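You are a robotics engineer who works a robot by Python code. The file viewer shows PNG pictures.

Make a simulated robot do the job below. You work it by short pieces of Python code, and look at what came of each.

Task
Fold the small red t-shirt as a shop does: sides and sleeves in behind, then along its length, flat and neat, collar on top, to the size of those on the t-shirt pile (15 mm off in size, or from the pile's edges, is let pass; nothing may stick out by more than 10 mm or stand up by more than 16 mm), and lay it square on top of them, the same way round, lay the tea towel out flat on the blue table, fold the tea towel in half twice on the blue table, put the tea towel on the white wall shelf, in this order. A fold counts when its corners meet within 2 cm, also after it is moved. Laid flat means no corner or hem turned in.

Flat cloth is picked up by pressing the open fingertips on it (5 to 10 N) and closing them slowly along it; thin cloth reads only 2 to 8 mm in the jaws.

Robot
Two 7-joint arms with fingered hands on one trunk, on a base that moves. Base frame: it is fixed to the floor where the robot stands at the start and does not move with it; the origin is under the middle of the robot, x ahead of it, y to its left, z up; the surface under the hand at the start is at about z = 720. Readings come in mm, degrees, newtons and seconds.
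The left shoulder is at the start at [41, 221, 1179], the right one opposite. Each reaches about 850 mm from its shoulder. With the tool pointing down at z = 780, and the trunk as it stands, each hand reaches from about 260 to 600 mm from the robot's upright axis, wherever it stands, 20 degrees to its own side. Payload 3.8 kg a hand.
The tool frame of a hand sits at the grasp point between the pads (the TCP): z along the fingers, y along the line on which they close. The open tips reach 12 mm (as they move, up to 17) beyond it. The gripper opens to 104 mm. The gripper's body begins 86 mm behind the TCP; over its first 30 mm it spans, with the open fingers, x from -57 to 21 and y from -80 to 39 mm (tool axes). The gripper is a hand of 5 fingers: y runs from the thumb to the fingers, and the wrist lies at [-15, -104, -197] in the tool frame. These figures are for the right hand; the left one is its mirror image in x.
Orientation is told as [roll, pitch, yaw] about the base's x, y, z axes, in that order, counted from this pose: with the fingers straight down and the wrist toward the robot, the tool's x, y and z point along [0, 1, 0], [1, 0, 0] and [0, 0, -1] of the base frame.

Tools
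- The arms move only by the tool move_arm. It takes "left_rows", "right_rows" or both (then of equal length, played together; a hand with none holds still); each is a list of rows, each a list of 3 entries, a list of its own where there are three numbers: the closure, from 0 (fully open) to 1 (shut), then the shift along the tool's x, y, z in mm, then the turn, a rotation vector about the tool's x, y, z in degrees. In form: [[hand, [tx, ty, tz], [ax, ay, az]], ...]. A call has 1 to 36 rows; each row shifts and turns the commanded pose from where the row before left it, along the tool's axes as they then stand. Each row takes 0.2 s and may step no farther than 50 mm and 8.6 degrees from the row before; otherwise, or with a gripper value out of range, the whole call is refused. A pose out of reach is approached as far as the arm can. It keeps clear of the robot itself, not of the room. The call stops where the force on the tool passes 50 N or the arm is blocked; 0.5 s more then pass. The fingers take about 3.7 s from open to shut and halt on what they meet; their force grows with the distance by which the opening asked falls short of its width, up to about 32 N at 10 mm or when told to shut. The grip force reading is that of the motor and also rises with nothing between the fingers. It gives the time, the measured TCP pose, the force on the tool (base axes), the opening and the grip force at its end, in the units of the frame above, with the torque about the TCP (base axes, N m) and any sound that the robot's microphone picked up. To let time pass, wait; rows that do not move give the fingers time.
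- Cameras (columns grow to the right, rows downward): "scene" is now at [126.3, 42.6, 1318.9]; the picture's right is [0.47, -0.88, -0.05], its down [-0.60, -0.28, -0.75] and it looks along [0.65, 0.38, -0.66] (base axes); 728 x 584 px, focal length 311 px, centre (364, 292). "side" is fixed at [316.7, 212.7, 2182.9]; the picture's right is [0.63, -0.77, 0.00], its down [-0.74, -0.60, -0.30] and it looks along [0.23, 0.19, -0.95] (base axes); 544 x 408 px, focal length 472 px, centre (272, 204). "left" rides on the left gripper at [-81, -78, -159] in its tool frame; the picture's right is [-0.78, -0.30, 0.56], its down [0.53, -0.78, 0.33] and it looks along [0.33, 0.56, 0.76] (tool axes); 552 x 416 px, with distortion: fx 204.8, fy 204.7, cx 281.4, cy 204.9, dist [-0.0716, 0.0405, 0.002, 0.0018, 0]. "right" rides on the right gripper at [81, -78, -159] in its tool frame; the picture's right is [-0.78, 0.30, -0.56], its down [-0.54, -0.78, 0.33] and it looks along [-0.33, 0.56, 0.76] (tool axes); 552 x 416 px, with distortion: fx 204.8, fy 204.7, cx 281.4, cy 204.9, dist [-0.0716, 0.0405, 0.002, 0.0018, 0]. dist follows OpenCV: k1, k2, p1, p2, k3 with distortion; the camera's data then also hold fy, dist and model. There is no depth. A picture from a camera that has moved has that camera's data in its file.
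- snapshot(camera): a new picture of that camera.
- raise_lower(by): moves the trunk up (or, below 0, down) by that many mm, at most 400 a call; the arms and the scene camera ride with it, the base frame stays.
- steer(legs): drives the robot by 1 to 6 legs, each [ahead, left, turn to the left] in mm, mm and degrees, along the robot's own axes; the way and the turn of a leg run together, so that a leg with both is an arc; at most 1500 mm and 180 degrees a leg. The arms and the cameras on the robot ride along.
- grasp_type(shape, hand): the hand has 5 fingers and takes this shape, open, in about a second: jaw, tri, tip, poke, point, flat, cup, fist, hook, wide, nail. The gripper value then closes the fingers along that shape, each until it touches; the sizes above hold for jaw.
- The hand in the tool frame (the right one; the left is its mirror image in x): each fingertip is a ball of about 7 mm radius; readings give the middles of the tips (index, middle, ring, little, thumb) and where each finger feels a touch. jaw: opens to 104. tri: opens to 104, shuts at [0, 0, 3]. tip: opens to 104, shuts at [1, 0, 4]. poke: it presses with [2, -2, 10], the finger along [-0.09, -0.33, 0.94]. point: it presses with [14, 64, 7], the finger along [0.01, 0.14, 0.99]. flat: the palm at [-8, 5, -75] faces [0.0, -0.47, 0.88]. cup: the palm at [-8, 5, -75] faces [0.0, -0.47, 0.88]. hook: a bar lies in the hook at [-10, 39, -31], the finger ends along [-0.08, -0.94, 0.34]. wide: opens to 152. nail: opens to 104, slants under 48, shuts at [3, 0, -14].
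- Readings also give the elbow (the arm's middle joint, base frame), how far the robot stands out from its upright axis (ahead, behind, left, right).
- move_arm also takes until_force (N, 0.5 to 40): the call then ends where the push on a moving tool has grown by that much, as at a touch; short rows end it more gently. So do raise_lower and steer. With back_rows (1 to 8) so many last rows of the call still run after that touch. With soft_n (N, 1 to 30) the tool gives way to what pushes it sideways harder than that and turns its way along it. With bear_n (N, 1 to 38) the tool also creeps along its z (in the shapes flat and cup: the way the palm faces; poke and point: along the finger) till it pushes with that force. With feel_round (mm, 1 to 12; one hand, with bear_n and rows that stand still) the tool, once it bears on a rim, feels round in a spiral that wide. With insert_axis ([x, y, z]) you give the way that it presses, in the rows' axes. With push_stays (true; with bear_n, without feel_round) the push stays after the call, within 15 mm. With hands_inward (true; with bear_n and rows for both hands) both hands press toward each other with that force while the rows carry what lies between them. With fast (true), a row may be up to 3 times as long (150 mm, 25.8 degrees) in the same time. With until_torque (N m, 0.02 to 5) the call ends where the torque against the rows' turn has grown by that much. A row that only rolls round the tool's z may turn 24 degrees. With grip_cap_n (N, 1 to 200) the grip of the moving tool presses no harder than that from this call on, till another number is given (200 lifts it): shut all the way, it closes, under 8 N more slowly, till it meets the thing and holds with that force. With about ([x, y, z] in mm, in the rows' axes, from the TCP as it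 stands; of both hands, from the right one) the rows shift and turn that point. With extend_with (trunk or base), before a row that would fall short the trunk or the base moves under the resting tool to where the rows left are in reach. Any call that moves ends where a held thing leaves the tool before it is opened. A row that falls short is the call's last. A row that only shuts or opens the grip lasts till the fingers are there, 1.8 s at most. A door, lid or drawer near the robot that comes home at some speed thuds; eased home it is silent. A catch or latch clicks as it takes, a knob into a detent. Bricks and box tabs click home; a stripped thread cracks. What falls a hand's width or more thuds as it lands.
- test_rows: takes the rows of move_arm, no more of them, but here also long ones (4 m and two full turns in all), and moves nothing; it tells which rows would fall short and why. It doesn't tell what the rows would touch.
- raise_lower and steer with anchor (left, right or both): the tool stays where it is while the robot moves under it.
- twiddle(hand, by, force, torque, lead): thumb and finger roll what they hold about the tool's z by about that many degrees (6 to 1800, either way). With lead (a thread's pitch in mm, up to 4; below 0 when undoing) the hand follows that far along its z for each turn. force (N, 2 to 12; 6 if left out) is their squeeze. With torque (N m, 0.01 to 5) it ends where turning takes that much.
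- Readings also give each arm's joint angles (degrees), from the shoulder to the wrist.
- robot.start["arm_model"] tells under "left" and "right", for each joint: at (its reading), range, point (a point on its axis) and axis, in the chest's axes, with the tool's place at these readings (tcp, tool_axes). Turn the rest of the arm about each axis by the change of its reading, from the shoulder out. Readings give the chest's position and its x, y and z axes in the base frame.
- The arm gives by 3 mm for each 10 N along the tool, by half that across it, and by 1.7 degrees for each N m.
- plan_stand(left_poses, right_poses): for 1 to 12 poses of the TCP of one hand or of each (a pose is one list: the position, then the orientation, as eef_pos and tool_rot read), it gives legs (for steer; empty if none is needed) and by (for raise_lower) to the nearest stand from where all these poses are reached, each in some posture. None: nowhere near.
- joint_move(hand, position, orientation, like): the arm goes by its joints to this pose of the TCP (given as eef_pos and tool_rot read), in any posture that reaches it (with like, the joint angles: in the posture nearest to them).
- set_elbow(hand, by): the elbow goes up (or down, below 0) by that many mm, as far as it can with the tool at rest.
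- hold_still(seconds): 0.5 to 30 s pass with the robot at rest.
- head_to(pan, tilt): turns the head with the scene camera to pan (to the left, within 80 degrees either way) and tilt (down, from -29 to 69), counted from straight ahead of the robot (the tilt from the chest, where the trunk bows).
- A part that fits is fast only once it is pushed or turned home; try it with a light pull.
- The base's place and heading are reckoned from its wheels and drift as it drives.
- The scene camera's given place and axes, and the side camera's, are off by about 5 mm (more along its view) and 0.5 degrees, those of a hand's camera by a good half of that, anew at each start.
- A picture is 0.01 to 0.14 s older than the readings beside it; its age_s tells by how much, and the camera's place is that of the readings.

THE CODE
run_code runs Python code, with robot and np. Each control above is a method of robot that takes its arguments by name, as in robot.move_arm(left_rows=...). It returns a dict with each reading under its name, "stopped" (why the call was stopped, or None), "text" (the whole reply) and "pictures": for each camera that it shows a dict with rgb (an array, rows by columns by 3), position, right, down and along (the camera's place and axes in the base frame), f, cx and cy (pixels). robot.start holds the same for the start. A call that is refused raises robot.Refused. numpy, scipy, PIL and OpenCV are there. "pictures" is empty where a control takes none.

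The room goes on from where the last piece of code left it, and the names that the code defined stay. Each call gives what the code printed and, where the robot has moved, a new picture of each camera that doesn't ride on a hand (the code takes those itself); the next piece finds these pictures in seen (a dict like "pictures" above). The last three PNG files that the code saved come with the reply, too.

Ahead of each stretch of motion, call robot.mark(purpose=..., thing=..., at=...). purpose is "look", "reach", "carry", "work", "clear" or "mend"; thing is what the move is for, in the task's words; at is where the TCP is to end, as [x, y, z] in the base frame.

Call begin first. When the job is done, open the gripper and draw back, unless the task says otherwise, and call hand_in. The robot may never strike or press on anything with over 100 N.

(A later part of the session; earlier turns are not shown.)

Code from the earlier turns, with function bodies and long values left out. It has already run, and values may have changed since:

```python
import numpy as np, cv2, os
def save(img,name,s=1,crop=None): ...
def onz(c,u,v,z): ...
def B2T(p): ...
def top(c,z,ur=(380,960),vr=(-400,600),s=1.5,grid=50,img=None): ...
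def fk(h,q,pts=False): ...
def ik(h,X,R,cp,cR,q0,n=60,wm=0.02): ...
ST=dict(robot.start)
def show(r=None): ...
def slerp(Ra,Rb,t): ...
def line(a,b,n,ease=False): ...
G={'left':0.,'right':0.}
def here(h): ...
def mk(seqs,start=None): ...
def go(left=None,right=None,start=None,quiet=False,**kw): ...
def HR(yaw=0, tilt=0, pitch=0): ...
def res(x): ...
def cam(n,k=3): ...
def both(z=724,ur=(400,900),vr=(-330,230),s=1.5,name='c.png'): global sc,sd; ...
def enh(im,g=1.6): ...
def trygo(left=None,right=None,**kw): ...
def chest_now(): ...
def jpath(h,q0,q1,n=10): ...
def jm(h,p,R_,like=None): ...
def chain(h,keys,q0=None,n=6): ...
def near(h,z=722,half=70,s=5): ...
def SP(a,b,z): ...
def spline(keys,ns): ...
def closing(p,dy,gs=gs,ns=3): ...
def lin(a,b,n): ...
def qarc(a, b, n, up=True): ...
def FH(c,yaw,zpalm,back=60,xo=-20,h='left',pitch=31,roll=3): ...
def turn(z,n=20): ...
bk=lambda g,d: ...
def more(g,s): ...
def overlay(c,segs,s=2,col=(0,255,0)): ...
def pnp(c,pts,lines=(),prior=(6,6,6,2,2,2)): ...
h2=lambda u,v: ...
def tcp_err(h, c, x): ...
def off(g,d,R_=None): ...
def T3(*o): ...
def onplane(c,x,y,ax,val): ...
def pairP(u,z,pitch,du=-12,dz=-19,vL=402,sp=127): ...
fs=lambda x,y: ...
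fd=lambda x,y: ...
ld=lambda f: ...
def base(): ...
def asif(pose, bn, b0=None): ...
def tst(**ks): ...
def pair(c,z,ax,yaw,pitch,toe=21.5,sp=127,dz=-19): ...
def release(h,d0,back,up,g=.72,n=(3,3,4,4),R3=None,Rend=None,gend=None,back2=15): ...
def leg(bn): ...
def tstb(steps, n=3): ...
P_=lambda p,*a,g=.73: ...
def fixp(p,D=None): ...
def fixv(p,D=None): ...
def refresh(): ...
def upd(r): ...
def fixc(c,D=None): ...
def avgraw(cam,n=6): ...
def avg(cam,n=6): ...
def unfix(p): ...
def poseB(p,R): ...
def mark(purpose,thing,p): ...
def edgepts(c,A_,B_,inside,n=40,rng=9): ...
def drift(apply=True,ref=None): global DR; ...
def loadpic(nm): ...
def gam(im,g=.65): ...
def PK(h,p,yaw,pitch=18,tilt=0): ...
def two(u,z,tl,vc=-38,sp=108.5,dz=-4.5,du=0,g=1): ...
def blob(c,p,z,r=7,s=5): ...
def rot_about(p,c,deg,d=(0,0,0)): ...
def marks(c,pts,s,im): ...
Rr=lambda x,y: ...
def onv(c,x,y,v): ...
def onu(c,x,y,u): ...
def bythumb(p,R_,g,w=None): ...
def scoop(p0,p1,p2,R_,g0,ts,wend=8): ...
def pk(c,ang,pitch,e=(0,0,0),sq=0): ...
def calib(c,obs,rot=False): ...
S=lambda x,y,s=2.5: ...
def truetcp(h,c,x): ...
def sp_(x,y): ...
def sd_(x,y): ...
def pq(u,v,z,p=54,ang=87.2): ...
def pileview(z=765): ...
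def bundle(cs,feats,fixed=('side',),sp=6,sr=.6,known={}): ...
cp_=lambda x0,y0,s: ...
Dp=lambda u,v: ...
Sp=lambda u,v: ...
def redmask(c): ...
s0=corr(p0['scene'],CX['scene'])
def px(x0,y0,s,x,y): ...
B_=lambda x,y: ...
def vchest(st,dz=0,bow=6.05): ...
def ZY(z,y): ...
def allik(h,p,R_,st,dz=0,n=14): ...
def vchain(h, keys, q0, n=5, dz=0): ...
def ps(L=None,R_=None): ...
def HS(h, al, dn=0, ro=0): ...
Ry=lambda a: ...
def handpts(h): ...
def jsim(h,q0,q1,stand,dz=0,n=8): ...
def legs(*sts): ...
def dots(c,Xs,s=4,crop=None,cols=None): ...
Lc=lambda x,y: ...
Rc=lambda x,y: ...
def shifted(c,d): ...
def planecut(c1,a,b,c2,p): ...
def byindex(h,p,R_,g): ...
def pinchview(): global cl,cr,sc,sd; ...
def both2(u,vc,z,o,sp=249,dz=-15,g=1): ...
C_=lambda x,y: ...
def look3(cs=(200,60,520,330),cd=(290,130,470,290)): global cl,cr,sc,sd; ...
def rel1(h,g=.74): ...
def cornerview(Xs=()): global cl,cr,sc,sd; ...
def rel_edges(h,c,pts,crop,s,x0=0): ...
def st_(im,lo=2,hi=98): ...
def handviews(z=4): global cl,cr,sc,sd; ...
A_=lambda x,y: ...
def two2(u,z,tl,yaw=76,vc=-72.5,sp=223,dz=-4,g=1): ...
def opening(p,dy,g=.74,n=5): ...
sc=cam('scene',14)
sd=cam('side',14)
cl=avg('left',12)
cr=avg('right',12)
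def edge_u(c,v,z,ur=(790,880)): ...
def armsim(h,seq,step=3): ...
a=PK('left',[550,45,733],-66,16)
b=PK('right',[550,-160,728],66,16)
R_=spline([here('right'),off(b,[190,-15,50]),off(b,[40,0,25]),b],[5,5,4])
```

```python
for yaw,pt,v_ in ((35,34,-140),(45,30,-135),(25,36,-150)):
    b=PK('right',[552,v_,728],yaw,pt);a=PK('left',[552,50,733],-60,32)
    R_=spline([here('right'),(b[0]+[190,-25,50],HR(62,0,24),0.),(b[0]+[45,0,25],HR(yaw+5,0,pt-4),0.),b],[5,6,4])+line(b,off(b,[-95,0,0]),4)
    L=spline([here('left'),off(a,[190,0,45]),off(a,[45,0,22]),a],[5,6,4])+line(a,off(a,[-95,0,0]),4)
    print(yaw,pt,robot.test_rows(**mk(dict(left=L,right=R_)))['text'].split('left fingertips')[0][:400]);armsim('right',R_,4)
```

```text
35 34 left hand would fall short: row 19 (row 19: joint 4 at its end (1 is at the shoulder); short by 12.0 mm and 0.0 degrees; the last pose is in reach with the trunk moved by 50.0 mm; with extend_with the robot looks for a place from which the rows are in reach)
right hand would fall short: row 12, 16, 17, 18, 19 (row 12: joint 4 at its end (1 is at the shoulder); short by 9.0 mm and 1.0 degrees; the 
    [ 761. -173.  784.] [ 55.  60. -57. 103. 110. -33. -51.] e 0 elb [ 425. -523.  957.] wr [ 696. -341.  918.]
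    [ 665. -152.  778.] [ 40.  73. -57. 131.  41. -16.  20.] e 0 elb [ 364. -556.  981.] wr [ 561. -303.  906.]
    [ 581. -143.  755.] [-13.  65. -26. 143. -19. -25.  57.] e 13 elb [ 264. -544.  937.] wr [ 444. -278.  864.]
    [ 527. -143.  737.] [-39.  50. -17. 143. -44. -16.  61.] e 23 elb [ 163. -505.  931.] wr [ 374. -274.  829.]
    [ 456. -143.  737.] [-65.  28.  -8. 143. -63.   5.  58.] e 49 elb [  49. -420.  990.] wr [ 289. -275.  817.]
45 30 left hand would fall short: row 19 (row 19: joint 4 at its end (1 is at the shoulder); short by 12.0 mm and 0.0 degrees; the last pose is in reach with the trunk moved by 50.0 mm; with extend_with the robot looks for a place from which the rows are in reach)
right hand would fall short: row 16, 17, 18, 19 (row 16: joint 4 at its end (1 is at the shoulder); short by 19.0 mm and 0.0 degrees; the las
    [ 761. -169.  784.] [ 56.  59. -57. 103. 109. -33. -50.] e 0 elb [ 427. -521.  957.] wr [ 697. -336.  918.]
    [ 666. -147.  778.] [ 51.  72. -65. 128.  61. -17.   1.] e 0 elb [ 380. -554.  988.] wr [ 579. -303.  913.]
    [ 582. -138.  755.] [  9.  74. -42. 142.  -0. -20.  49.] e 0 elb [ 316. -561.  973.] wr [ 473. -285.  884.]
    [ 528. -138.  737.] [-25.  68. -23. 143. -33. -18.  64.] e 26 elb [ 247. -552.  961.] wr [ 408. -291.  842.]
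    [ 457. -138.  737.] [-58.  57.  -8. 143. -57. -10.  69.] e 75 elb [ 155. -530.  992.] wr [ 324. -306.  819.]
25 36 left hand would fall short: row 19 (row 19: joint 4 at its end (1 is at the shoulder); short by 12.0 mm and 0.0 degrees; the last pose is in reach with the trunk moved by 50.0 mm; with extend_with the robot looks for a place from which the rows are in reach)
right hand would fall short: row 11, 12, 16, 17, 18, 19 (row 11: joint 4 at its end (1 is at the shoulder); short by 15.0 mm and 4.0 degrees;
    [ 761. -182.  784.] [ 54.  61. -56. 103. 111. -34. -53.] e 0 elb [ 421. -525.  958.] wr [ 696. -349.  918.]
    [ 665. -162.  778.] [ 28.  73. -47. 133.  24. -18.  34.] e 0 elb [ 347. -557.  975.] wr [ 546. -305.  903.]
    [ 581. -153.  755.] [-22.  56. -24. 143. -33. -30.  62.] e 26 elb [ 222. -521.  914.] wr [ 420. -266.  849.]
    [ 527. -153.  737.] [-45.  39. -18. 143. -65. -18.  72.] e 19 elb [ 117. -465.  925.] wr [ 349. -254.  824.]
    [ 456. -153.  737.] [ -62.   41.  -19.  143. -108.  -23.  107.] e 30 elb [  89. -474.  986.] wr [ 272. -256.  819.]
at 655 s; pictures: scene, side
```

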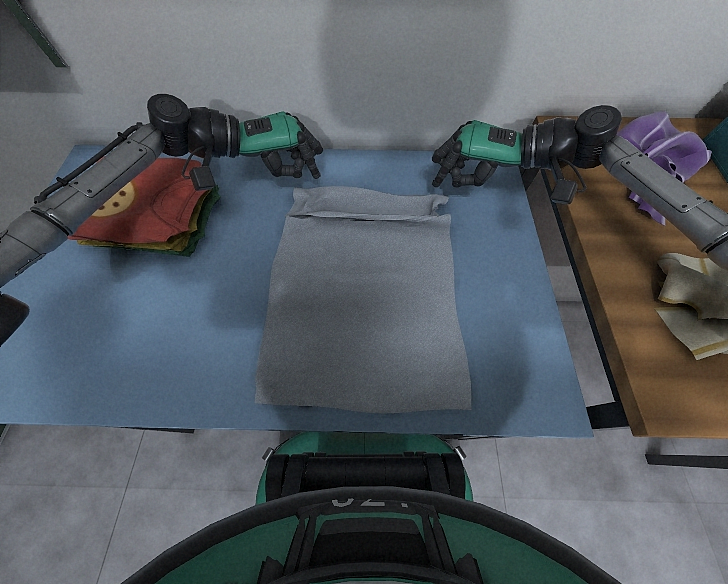

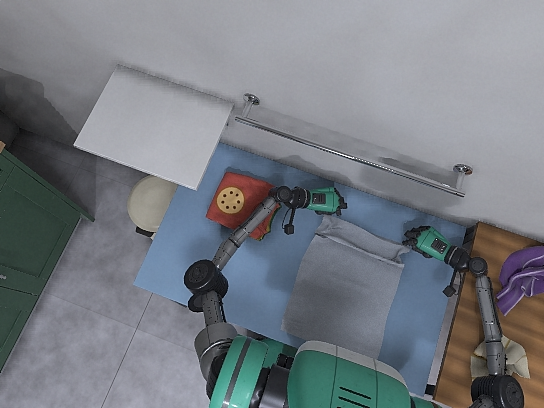

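```python
a=PK('left',[558,52,735],-70,18);b=PK('right',[558,-165,731],70,18)
L=spline([here('left'),off(a,[190,-5,48]),off(a,[35,0,22]),a],[5,6,4]);R_=spline([here('right'),off(b,[190,-12,50]),off(b,[35,0,24]),b],[5,6,4])
mark('mend','tea towel',b[0])
if trygo(L,R_):
    r=go([a]*5,[b]*5,bear_n=3,push_stays=True);print(r['text'][:1500])
```

```text
t 658.6 stopped None
  left T [559.7  52.2 743.9] rpyT [  0.1 -18.4 -70. ] F [ 0.3 -0.5  0.1] w 0.0 gf 0.0 q [ 45.  83. -68. 135.  96. -19. -45.] elb [ 327.  445. 1025.]
  right T [ 557.9 -168.7  739.3] rpyT [ -0.1 -17.5  70.5] F [-0.2  0.5  0.5] w 0.0 gf 0.0 q [ 43.  83. -67. 137.  87. -19. -35.] elb [ 341. -571. 1023.]
t 659.8 stopped None
  left T [560.5  53.8 739.2] rpyT [  0.3 -17.9 -70.1] F [ 0.4 -0.6  0. ] w 0.0 gf 0.0 q [ 45.  83. -68. 135.  95. -19. -44.] elb [ 327.  445. 1023.]
  right T [ 559.5 -166.9  737.9] rpyT [  0.1 -17.9  69.9] F [-0.3  0.5  0.5] w 0.0 gf 0.0 q [ 42.  82. -67. 136.  86. -18. -35.] elb [ 343. -570. 1021.]
time: 659.8
left_eef_pos: [514.5, 247.9, 739.2]
left_tool_rot: [0.3, -17.9, -50.4]
left_force: [0.6, -0.4, 0.0]
left_mean force: [0.65, -0.27, 0.03]
left_still pressing with: 3
left_moment: [0.03, 0.08, -0.02]
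left_grip_width: 0.0
left_grip_force: 0.0
left_shape: poke
left_fingertips: [[-2.2, -0.4, 2.4], [9.6, -3.9, -46.7], [25.2, -7.2, -54.5], [37.3, -8.7, -62.2], [-6.3, -3.1, -41.3]]
left_joint angles: [44.6, 82.9, -68.2, 134.9, 95.4, -19.4, -44.2]
left_elbow: [163.0, 537.1, 1023.0]
right_eef_pos: [588.1, 39.8, 737.9]
right_tool_rot: [0.1, -17.9, 89.6]
right_force: [-0.5, 0.4, 0.5]
right_mean force: [-0.53, 0.5, 0.7]
right_still pressing with: 3
right_moment: [-0.12, -0.05, -0.06]
right_grip_width: 0.0
right_grip_force: 0.0
right_shape: poke
right_fingertips: [[1.8, 1.1, 2.7], [-8.6, -4.6, -47.2], [-24.8, -7.0, -54.7], [-37.1, -9.9, -61.7], [6.0, -3.5, -40.3]]
right_joint angles: [42.3, 82.5, -67.3, 136.4, 86.2, -17.9, -34.7]
right_elbow: [520.1, -413.1, 1021.0]
left joints allow a turn about the tool's z of: [230.0, 0.0]
right joints allow a turn about the tool's z of: [0.0, -230.0]
trunk travel left (down, up): [-158.0, 299.0]
robot x, y, heading: [229.9, 18.9, 20.9]
stands out: [400.0, 380.0, 580.0, 580.0]
chest position: [266.1, 33.4, 1080.6]
chest axes: [[0.9108, 0.3426, -0.2305], [-0.3521, 0.936, 0.0], [0.2157, 0.0812, 0.9731]]
head pan, tilt: [-0.1, 49.9]
stops so far: 1
at 660 s; pictures: scene, side
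```

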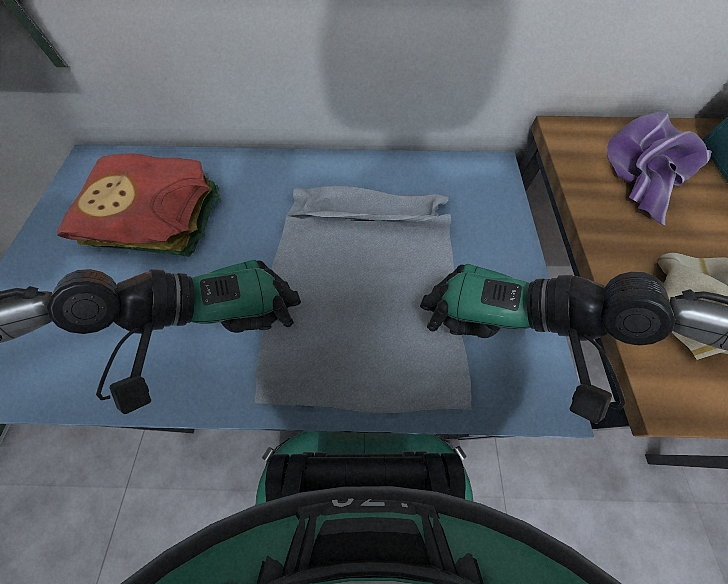

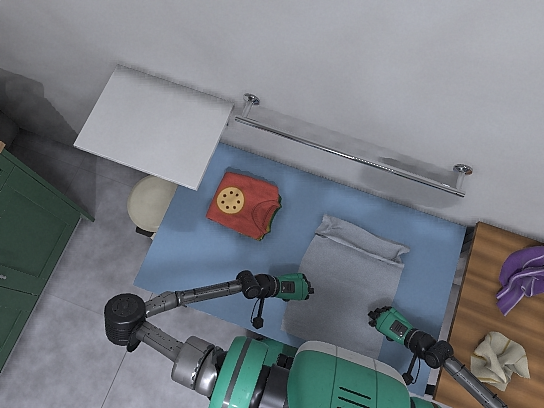

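```python
a=off(here('left'),[0,0,-3]);b=off(here('right'),[0,0,-4])
r=go(line(here('left'),a,2)+[a]*5,line(here('right'),b,2)+[b]*5,bear_n=3,push_stays=True)
if min(ST['left_force'][2],ST['right_force'][2])>1.8:
    mark('mend','tea towel',b[0]+[-90,0,0])
    r=upd(robot.steer(legs=[leg((base()[0]-90,base()[1],base()[2]))],until_force=15));show();print(base())
    handviews();save(np.hstack([st_(top(c,723,(370,890),(-260,120),2,50)) for c in (sc,sd)]),'c.png')
```

```text
t 661.6 stopped None
  left T [560.6  54.2 732.3] rpyT [  0.3 -18.  -70.1] F [-0.3 -0.1  3.4] w 0.0 gf 0.1 q [ 44.  82. -69. 134.  96. -19. -46.] elb [ 329.  444. 1020.]
  right T [ 559.5 -166.7  730.3] rpyT [  0.1 -17.9  69.9] F [-0.3  0.6  0.8] w 0.0 gf 0.0 q [ 42.  82. -68. 135.  86. -18. -36.] elb [ 344. -569. 1016.]
at 662 s; pictures: scene, side
```

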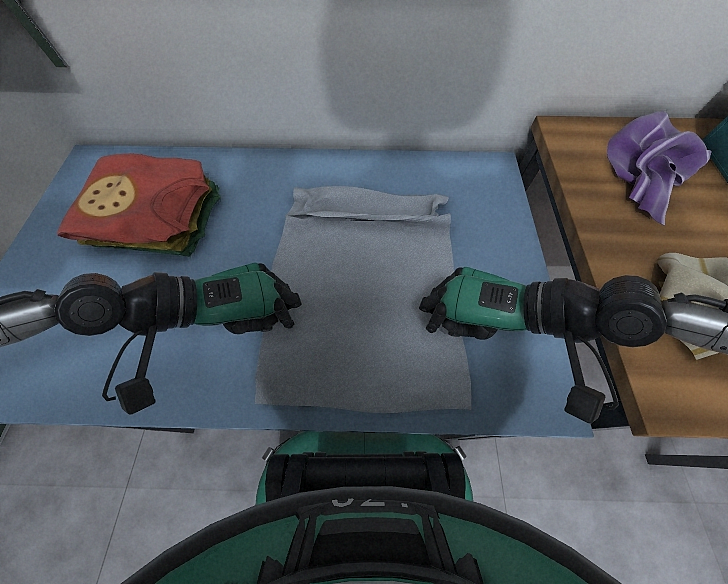

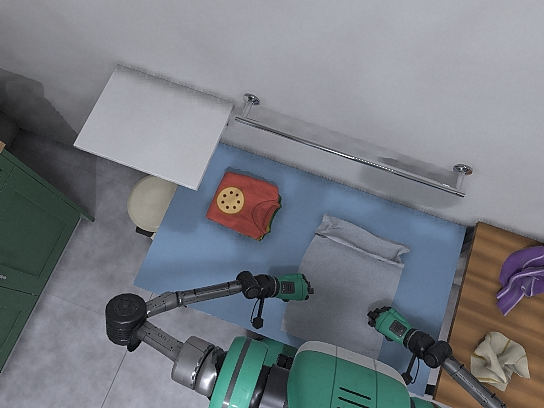

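```python
a=here('left');b=off(here('right'),[0,0,-2])
r=go([a]*6,[b]*6,bear_n=3,push_stays=True)
if min(ST['left_force'][2],ST['right_force'][2])>1.8:
    mark('mend','tea towel',b[0]+[-90,0,0])
    r=upd(robot.steer(legs=[leg((base()[0]-90,base()[1],base()[2]))],until_force=15));show();print(base())
    handviews();save(np.hstack([st_(top(c,723,(370,890),(-260,120),2,50)) for c in (sc,sd)]),'c.png')
```

```text
t 663.3 stopped None
  left T [560.7  54.5 732.4] rpyT [  0.3 -18.  -70.1] F [ 0.3 -0.2  3.4] w 0.0 gf 0.0 q [ 44.  82. -68. 134.  96. -19. -46.] elb [ 329.  444. 1020.]
  right T [ 559.8 -166.8  726.8] rpyT [  0.1 -18.   69.9] F [-0.4  0.4  3.5] w 0.0 gf 0.0 q [ 41.  81. -68. 135.  86. -17. -36.] elb [ 344. -569. 1014.]
t 665.6 stopped None
  left T [473.5  55.  732.2] rpyT [  0.4 -18.  -70. ] F [ 1.1 -0.5  3.2] w 0.0 gf 0.1 q [ 44.  82. -68. 134.  96. -19. -46.] elb [ 241.  444. 1020.]
  right T [ 473.5 -167.   726.9] rpyT [  0.1 -18.4  69.9] F [0.4 0.5 3.7] w 0.0 gf 0.1 q [ 41.  81. -68. 134.  88. -17. -38.] elb [ 258. -568. 1015.]
[131.11219449 -64.80572681   1.16156468]
at 666 s; pictures: scene, side, a.png, b.png, c.png
```

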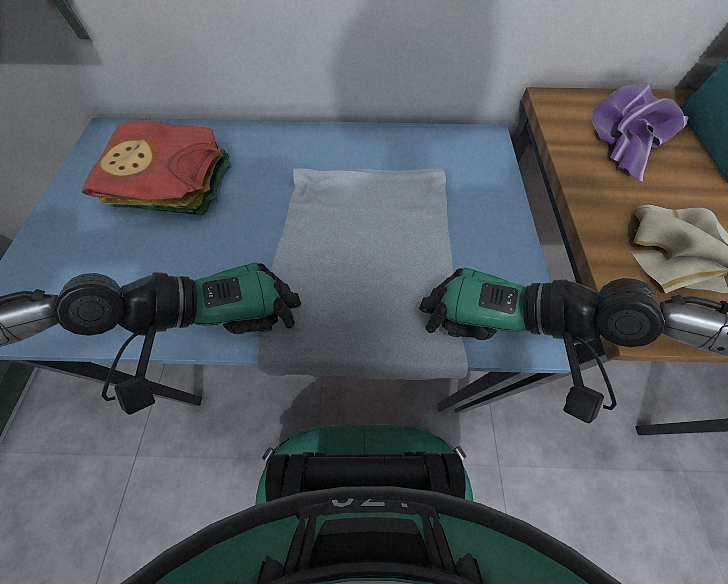

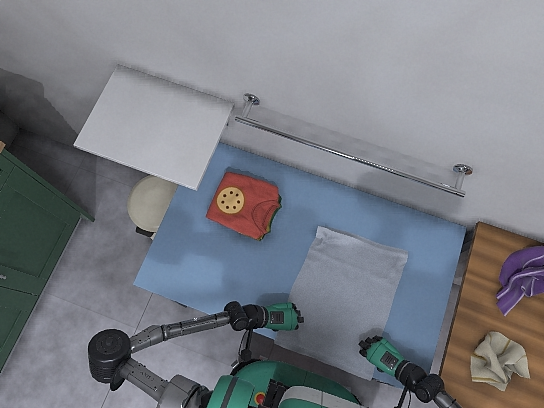

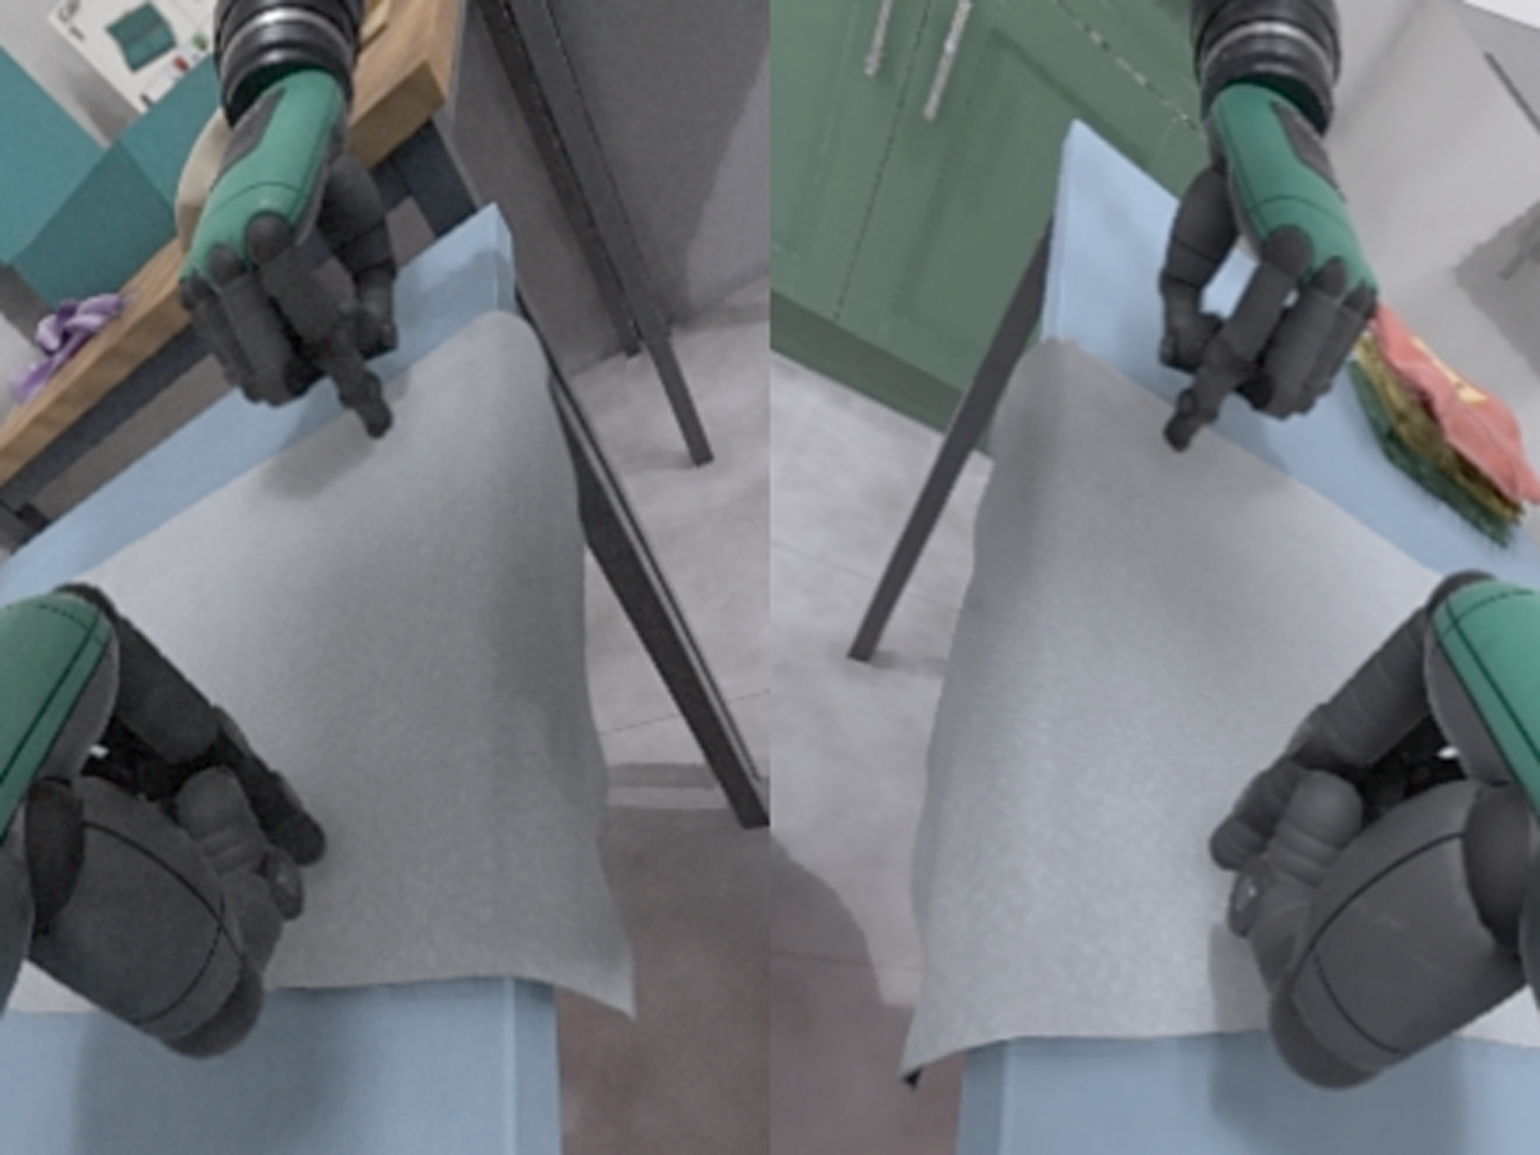

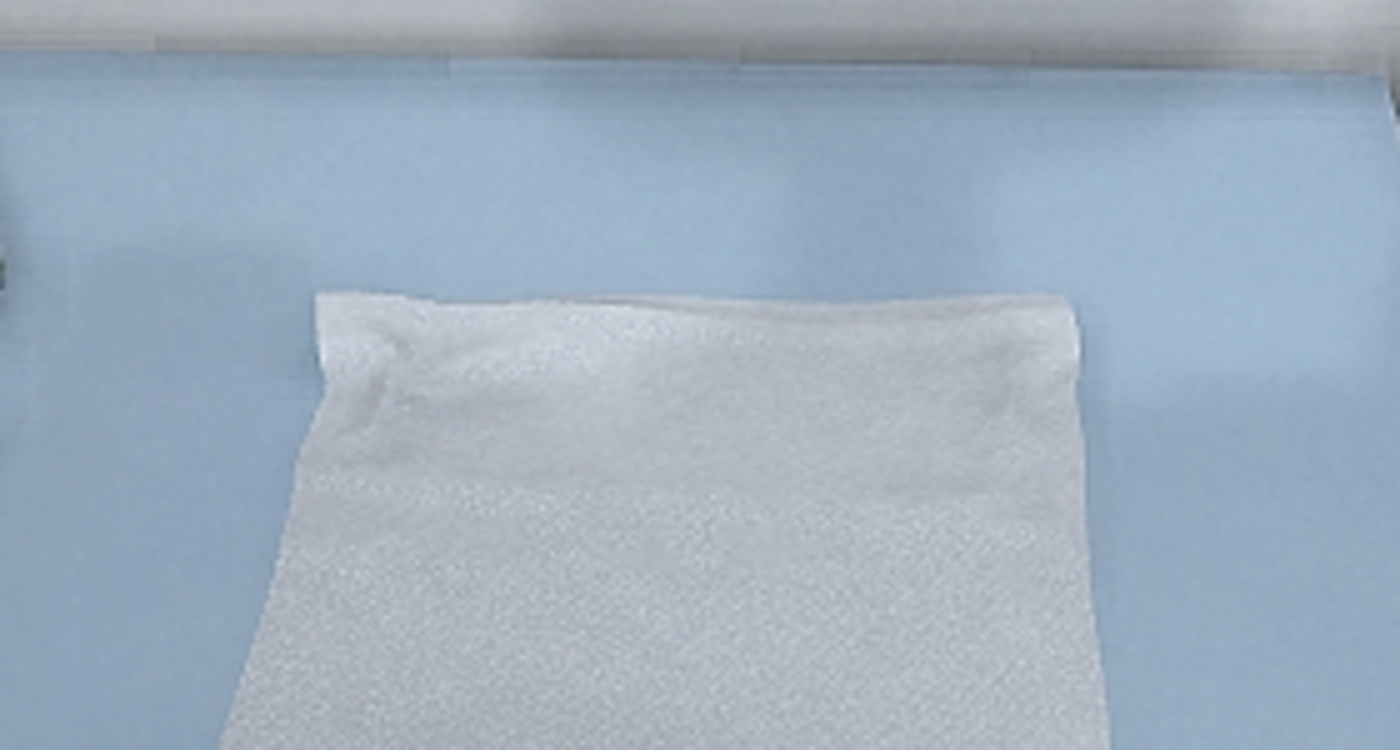

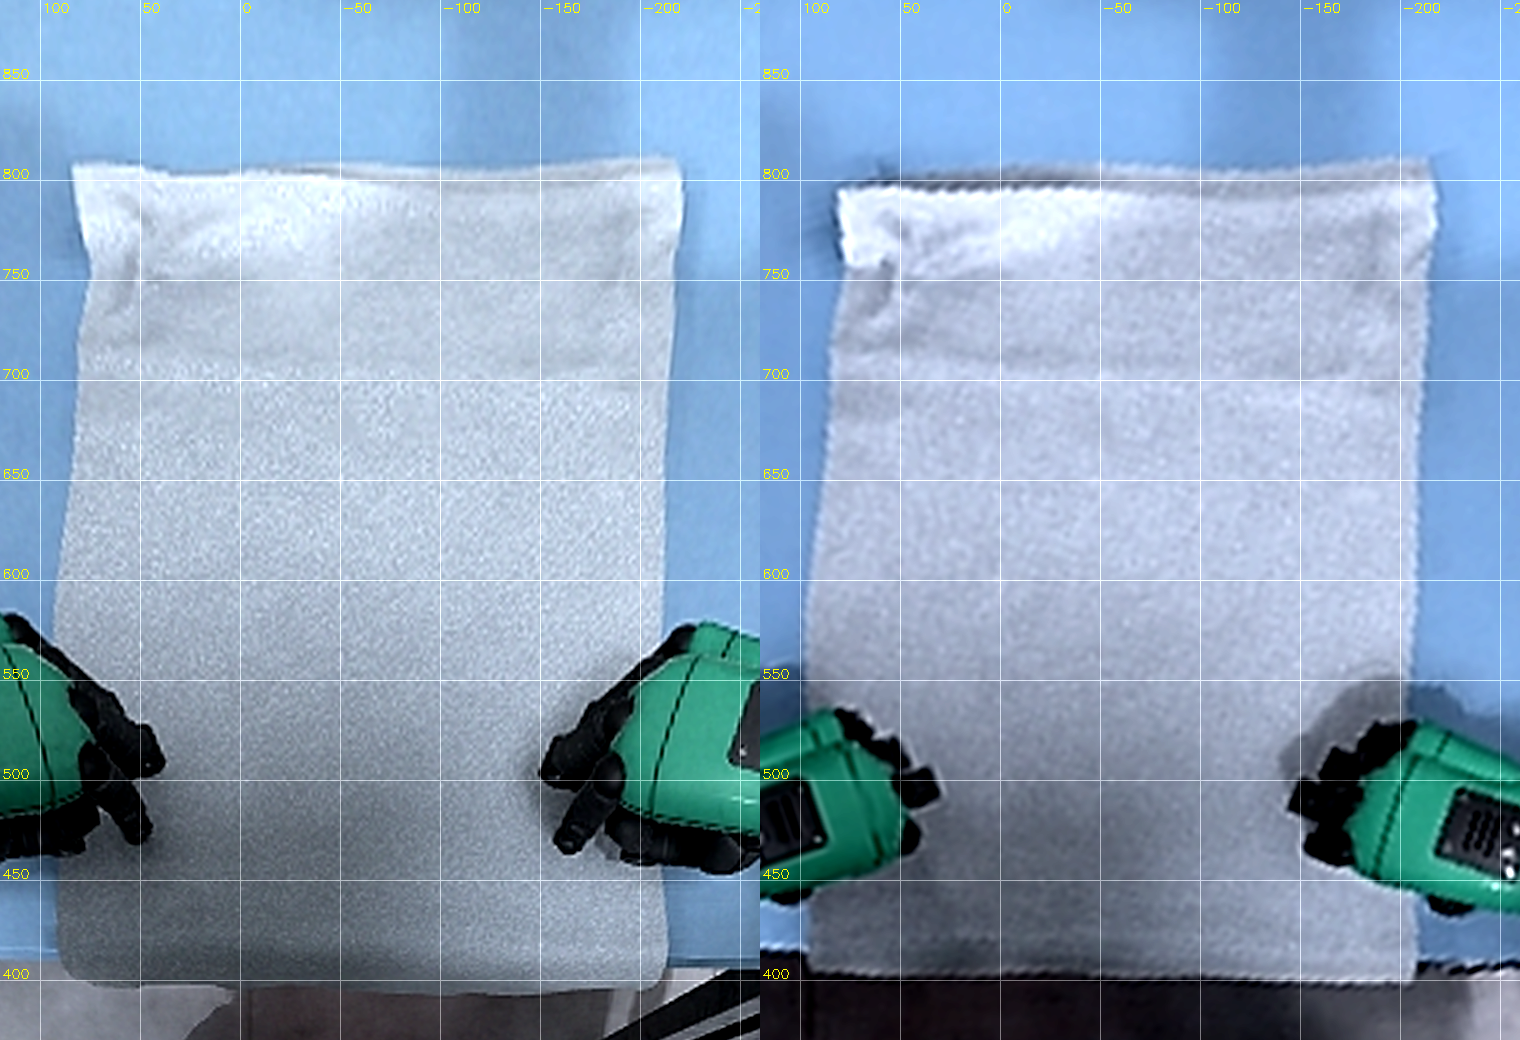

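```python
a=PK('left',[793,-120,748],-55,22);b=PK('right',[798,-203,742],48,15)
h0=here('left');h1=here('right')
L=spline([h0,off(h0,[15,0,30]),(np.array([650,-30,790.]),slerp(h0[1],a[1],.6),0.),a],[3,6,7]);R_=spline([h1,off(h1,[15,0,30]),(np.array([650,-188,785.]),slerp(h1[1],b[1],.6),0.),b],[3,6,7])
armsim('right',R_,4);armsim('left',L,8)
mark('mend','tea towel',b[0])
if trygo(L,R_):
    handviews();save(np.hstack([st_(top(c,723,(720,860),(-240,100),2.4,20)) for c in (sc,sd)]),'c.png')
```

```text
[ 503. -168.  764.] [ 46.  82. -64. 135.  88. -22. -30.] e 0 elb [ 263. -569. 1020.] wr [ 456. -322.  919.]
    [ 623. -184.  784.] [ 55.  68. -59. 118.  87. -33. -23.] e 0 elb [ 312. -545.  985.] wr [ 555. -327.  943.]
    [ 727. -197.  773.] [ 62.  54. -59.  96.  88. -39. -27.] e 0 elb [ 368. -503.  956.] wr [ 647. -329.  934.]
    [ 798. -205.  752.] [ 66.  42. -59.  76.  88. -40. -32.] e 0 elb [ 407. -460.  944.] wr [ 708. -328.  915.]
    [623. -14. 789.] [ 59.  56. -63. 116.  78. -34. -17.] e 0 elb [341. 386. 952.] wr [559. 139. 939.]
    [ 794. -118.  757.] [ 70.  18. -65.  67.  79. -32. -26.] e 0 elb [446. 228. 925.] wr [708.  30. 901.]
t 669.8 stopped None
  left T [ 794.7 -118.6  756.6] rpyT [  0.1 -21.7 -55.2] F [ 0.2 -0.4  0. ] w 0.0 gf 0.1 q [ 70.  18. -65.  67.  78. -33. -26.] elb [447. 226. 926.]
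  right T [ 799.1 -204.3  751. ] rpyT [  0.4 -14.9  48.2] F [-0.3  0.7  0.5] w 0.0 gf 0.1 q [ 66.  42. -58.  76.  88. -40. -33.] elb [ 408. -458.  942.]
at 670 s; pictures: scene, side, a.png, b.png, c.png
```

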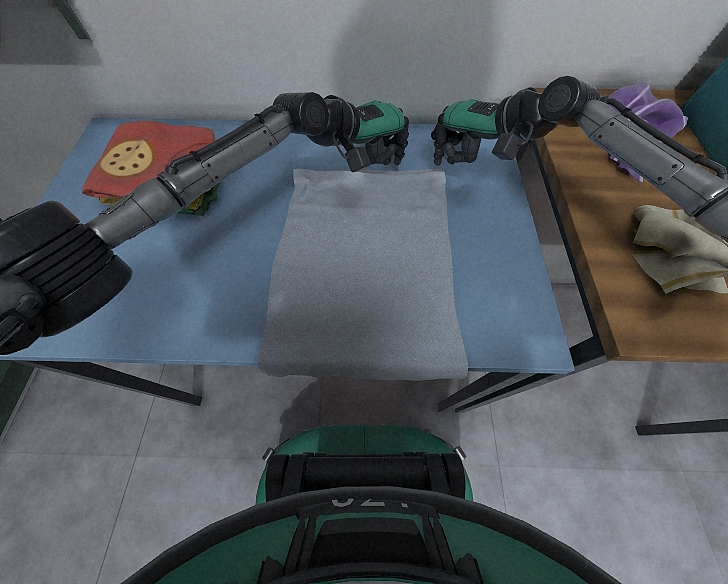

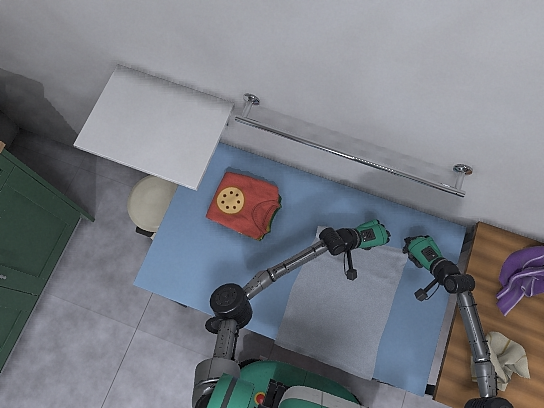

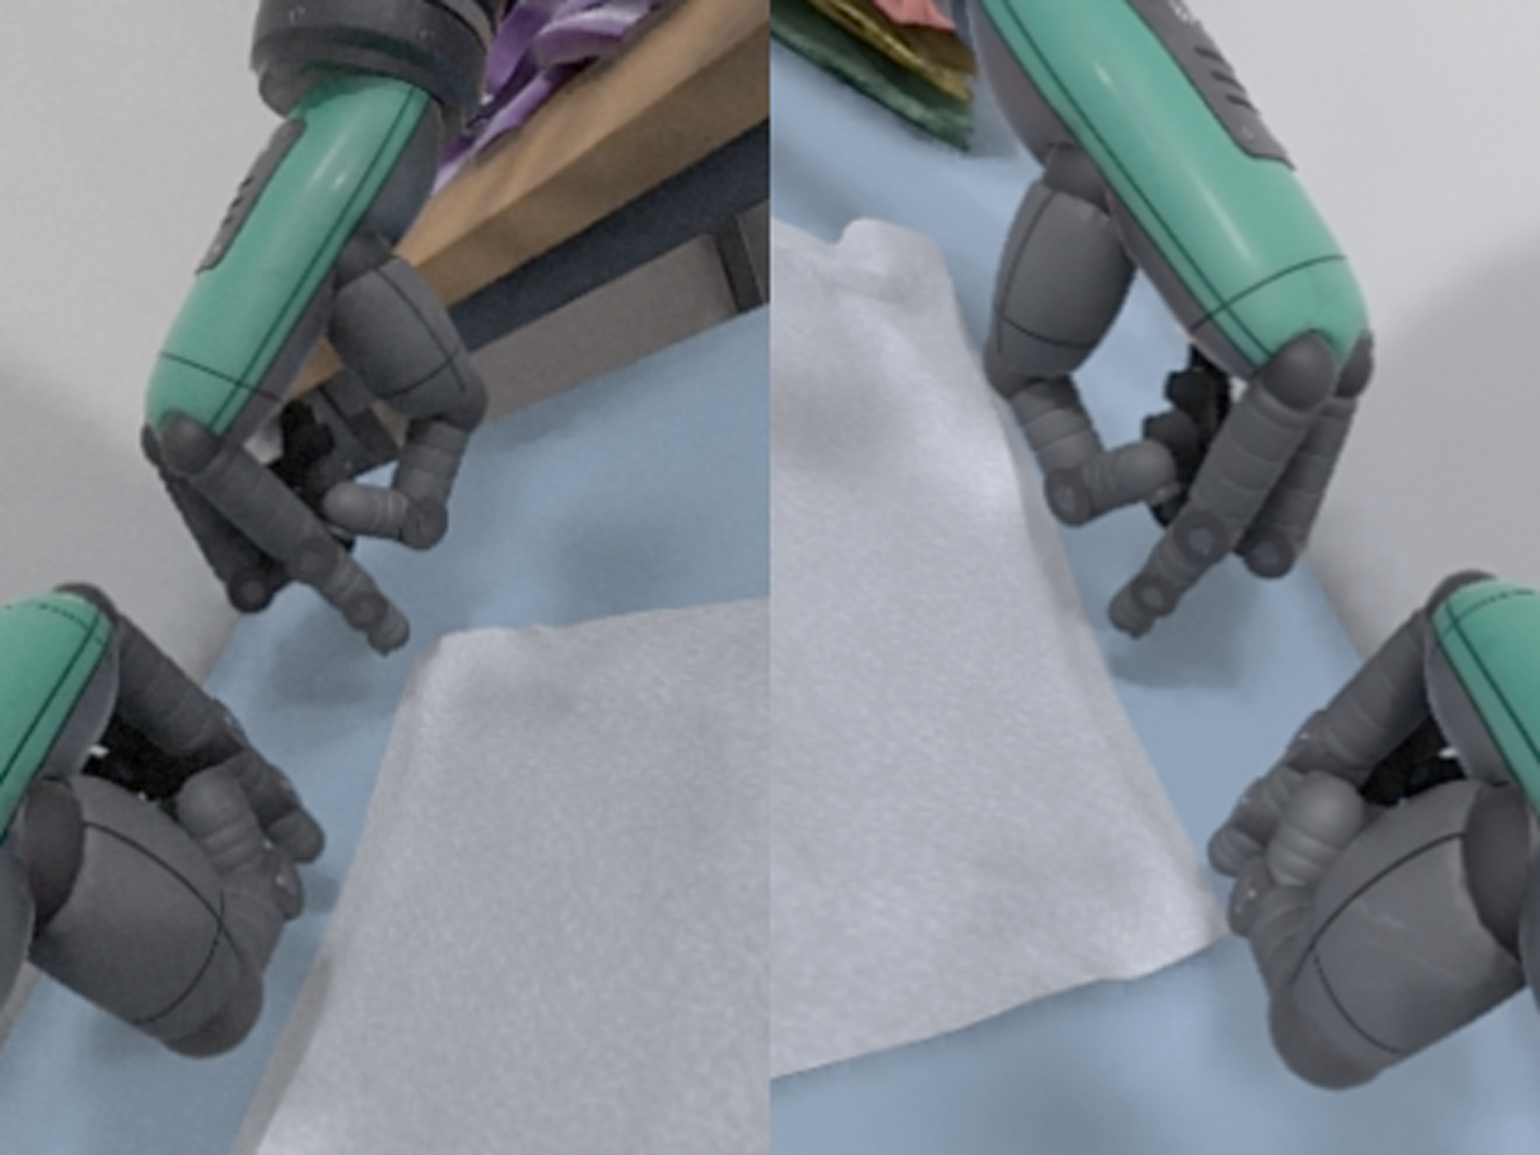

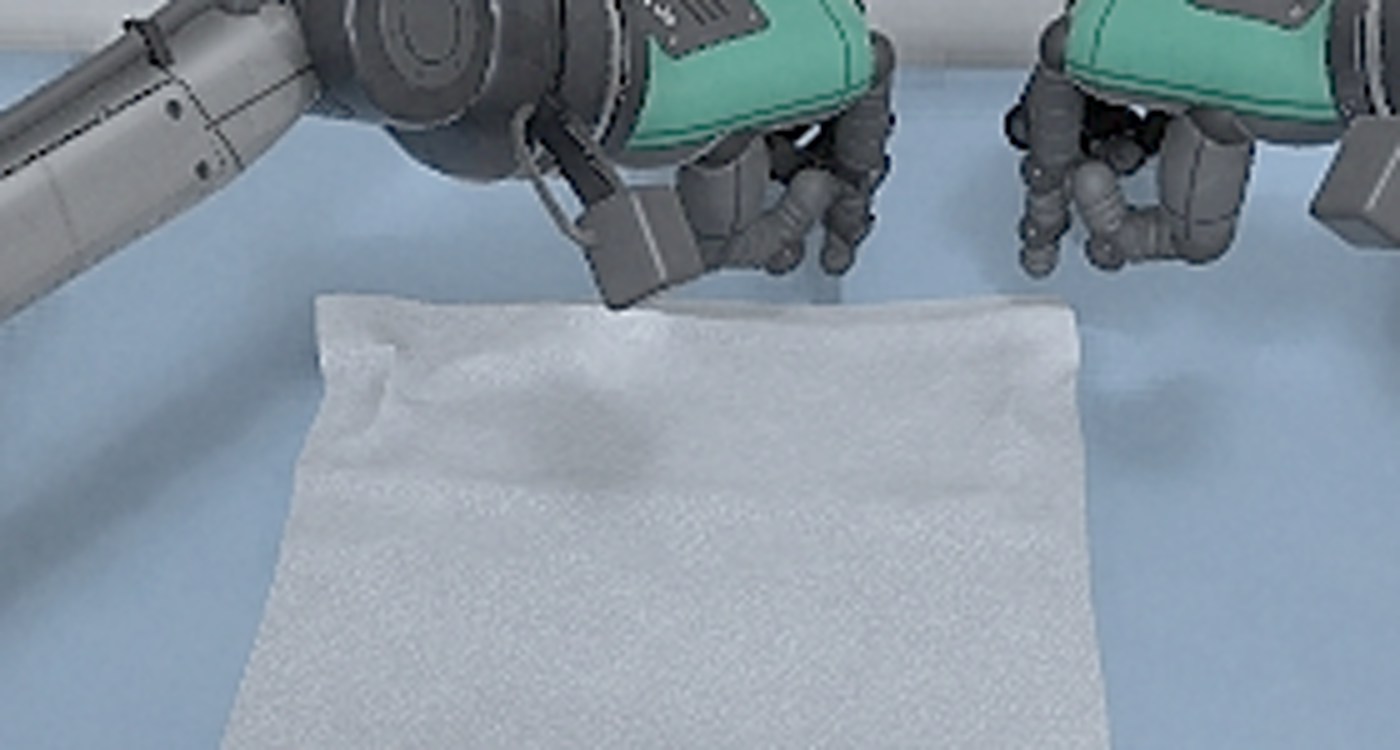

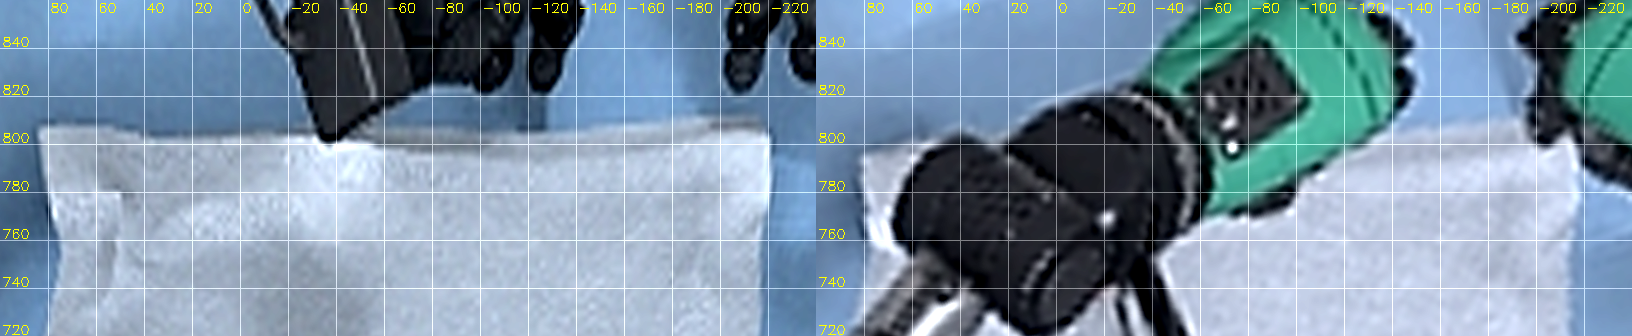

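```python
a=PK('left',[787,-120,727],-55,22);b=PK('right',[801,-208,722],48,15)
go(line(here('left'),a,5,True),line(here('right'),b,5,True),until_force=6)
r=go(right=[here('right')]*6,bear_n=5,push_stays=True)
r=go(left=[here('left')]*5,bear_n=2.5)
a=here('left')
e=off(a,[-7,186,0]);mark('mend','tea towel',e[0])
if ST['left_force'][2]>1.5 and ST['right_force'][2]>3.5:
    L=spline([a,off(a,[-5,95,0]),e],[8,8]);r=trygo(L,bear_n=2.5)
    handviews();save(np.hstack([st_(top(c,723,(720,860),(-240,100),2.4,20)) for c in (sc,sd)]),'c.png')
```

```text
t 671.3 stopped None
  left T [ 787.3 -116.6  737.7] rpyT [ -0.2 -22.1 -54.6] F [ 0.4 -0.6  0.2] w 0.0 gf 0.1 q [ 68.  19. -65.  68.  78. -31. -27.] elb [441. 230. 916.]
  right T [ 801.7 -210.3  731.8] rpyT [ -0.1 -15.2  47.8] F [-0.3  0.5  0.8] w 0.0 gf 0.2 q [ 64.  41. -58.  74.  89. -39. -36.] elb [ 406. -454.  934.]
t 672.8 stopped None
  left T [ 787.2 -116.3  738. ] rpyT [ -0.2 -22.1 -54.5] F [ 0.5 -0.7  0.1] w 0.0 gf 0.1 q [ 68.  19. -65.  68.  78. -31. -27.] elb [441. 230. 916.]
  right T [ 802.2 -211.2  727.5] rpyT [ -0.1 -15.3  47.7] F [-0.6 -0.1  5.1] w 0.0 gf 0.2 q [ 64.  40. -57.  73.  89. -38. -37.] elb [ 406. -453.  932.]
t 674.1 stopped None
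  left T [ 787.6 -116.9  733.6] rpyT [ -0.2 -22.1 -54.5] F [ 0.5 -0.7  0.1] w 0.0 gf 0.2 q [ 67.  18. -65.  67.  78. -30. -28.] elb [440. 228. 914.]
  right T [ 802.  -211.1  727.6] rpyT [ -0.1 -15.3  47.8] F [-1.2 -0.2  4.8] w 0.0 gf 0.2 q [ 64.  41. -57.  73.  89. -38. -37.] elb [ 406. -453.  932.]
at 674 s; pictures: scene, side
```

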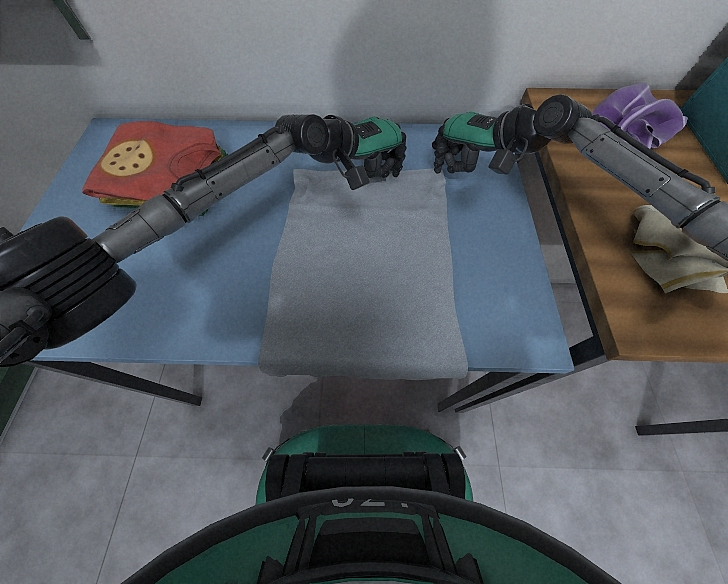

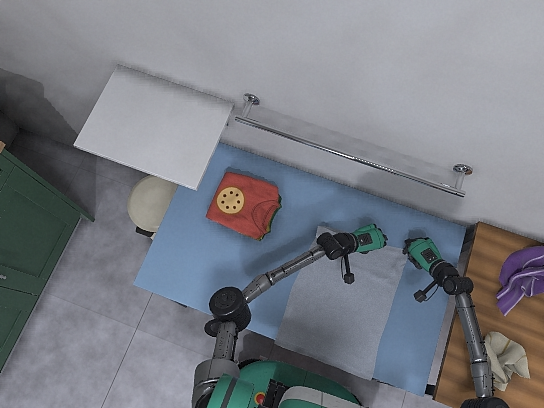

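```python
a=here('left');a1=off(a,[0,3,-2.5]);e=off(a,[-7,186,-2.5])
L=line(a,a1,2)+spline([a1,off(a1,[-5,92,0]),e],[9,9]);r=trygo(L,bear_n=2.5)
handviews();save(np.hstack([st_(top(c,723,(720,860),(-240,100),2.4,20)) for c in (sc,sd)]),'c.png')
```

```text
t 678.5 stopped None
  left T [780.9  68.5 732.8] rpyT [ -0.1 -22.2 -54.5] F [ 1.3 -2.6  2.8] w 0.0 gf 0.1 q [ 58.  38. -50.  73.  99. -41. -53.] elb [384. 322. 911.]
  right T [ 802.  -210.3  727.1] rpyT [ -0.4 -15.4  47.9] F [0.1 2.9 4.9] w 0.0 gf 0.0 q [ 63.  40. -58.  73.  89. -38. -37.] elb [ 406. -453.  932.]
at 679 s; pictures: scene, side, a.png, b.png, c.png
```

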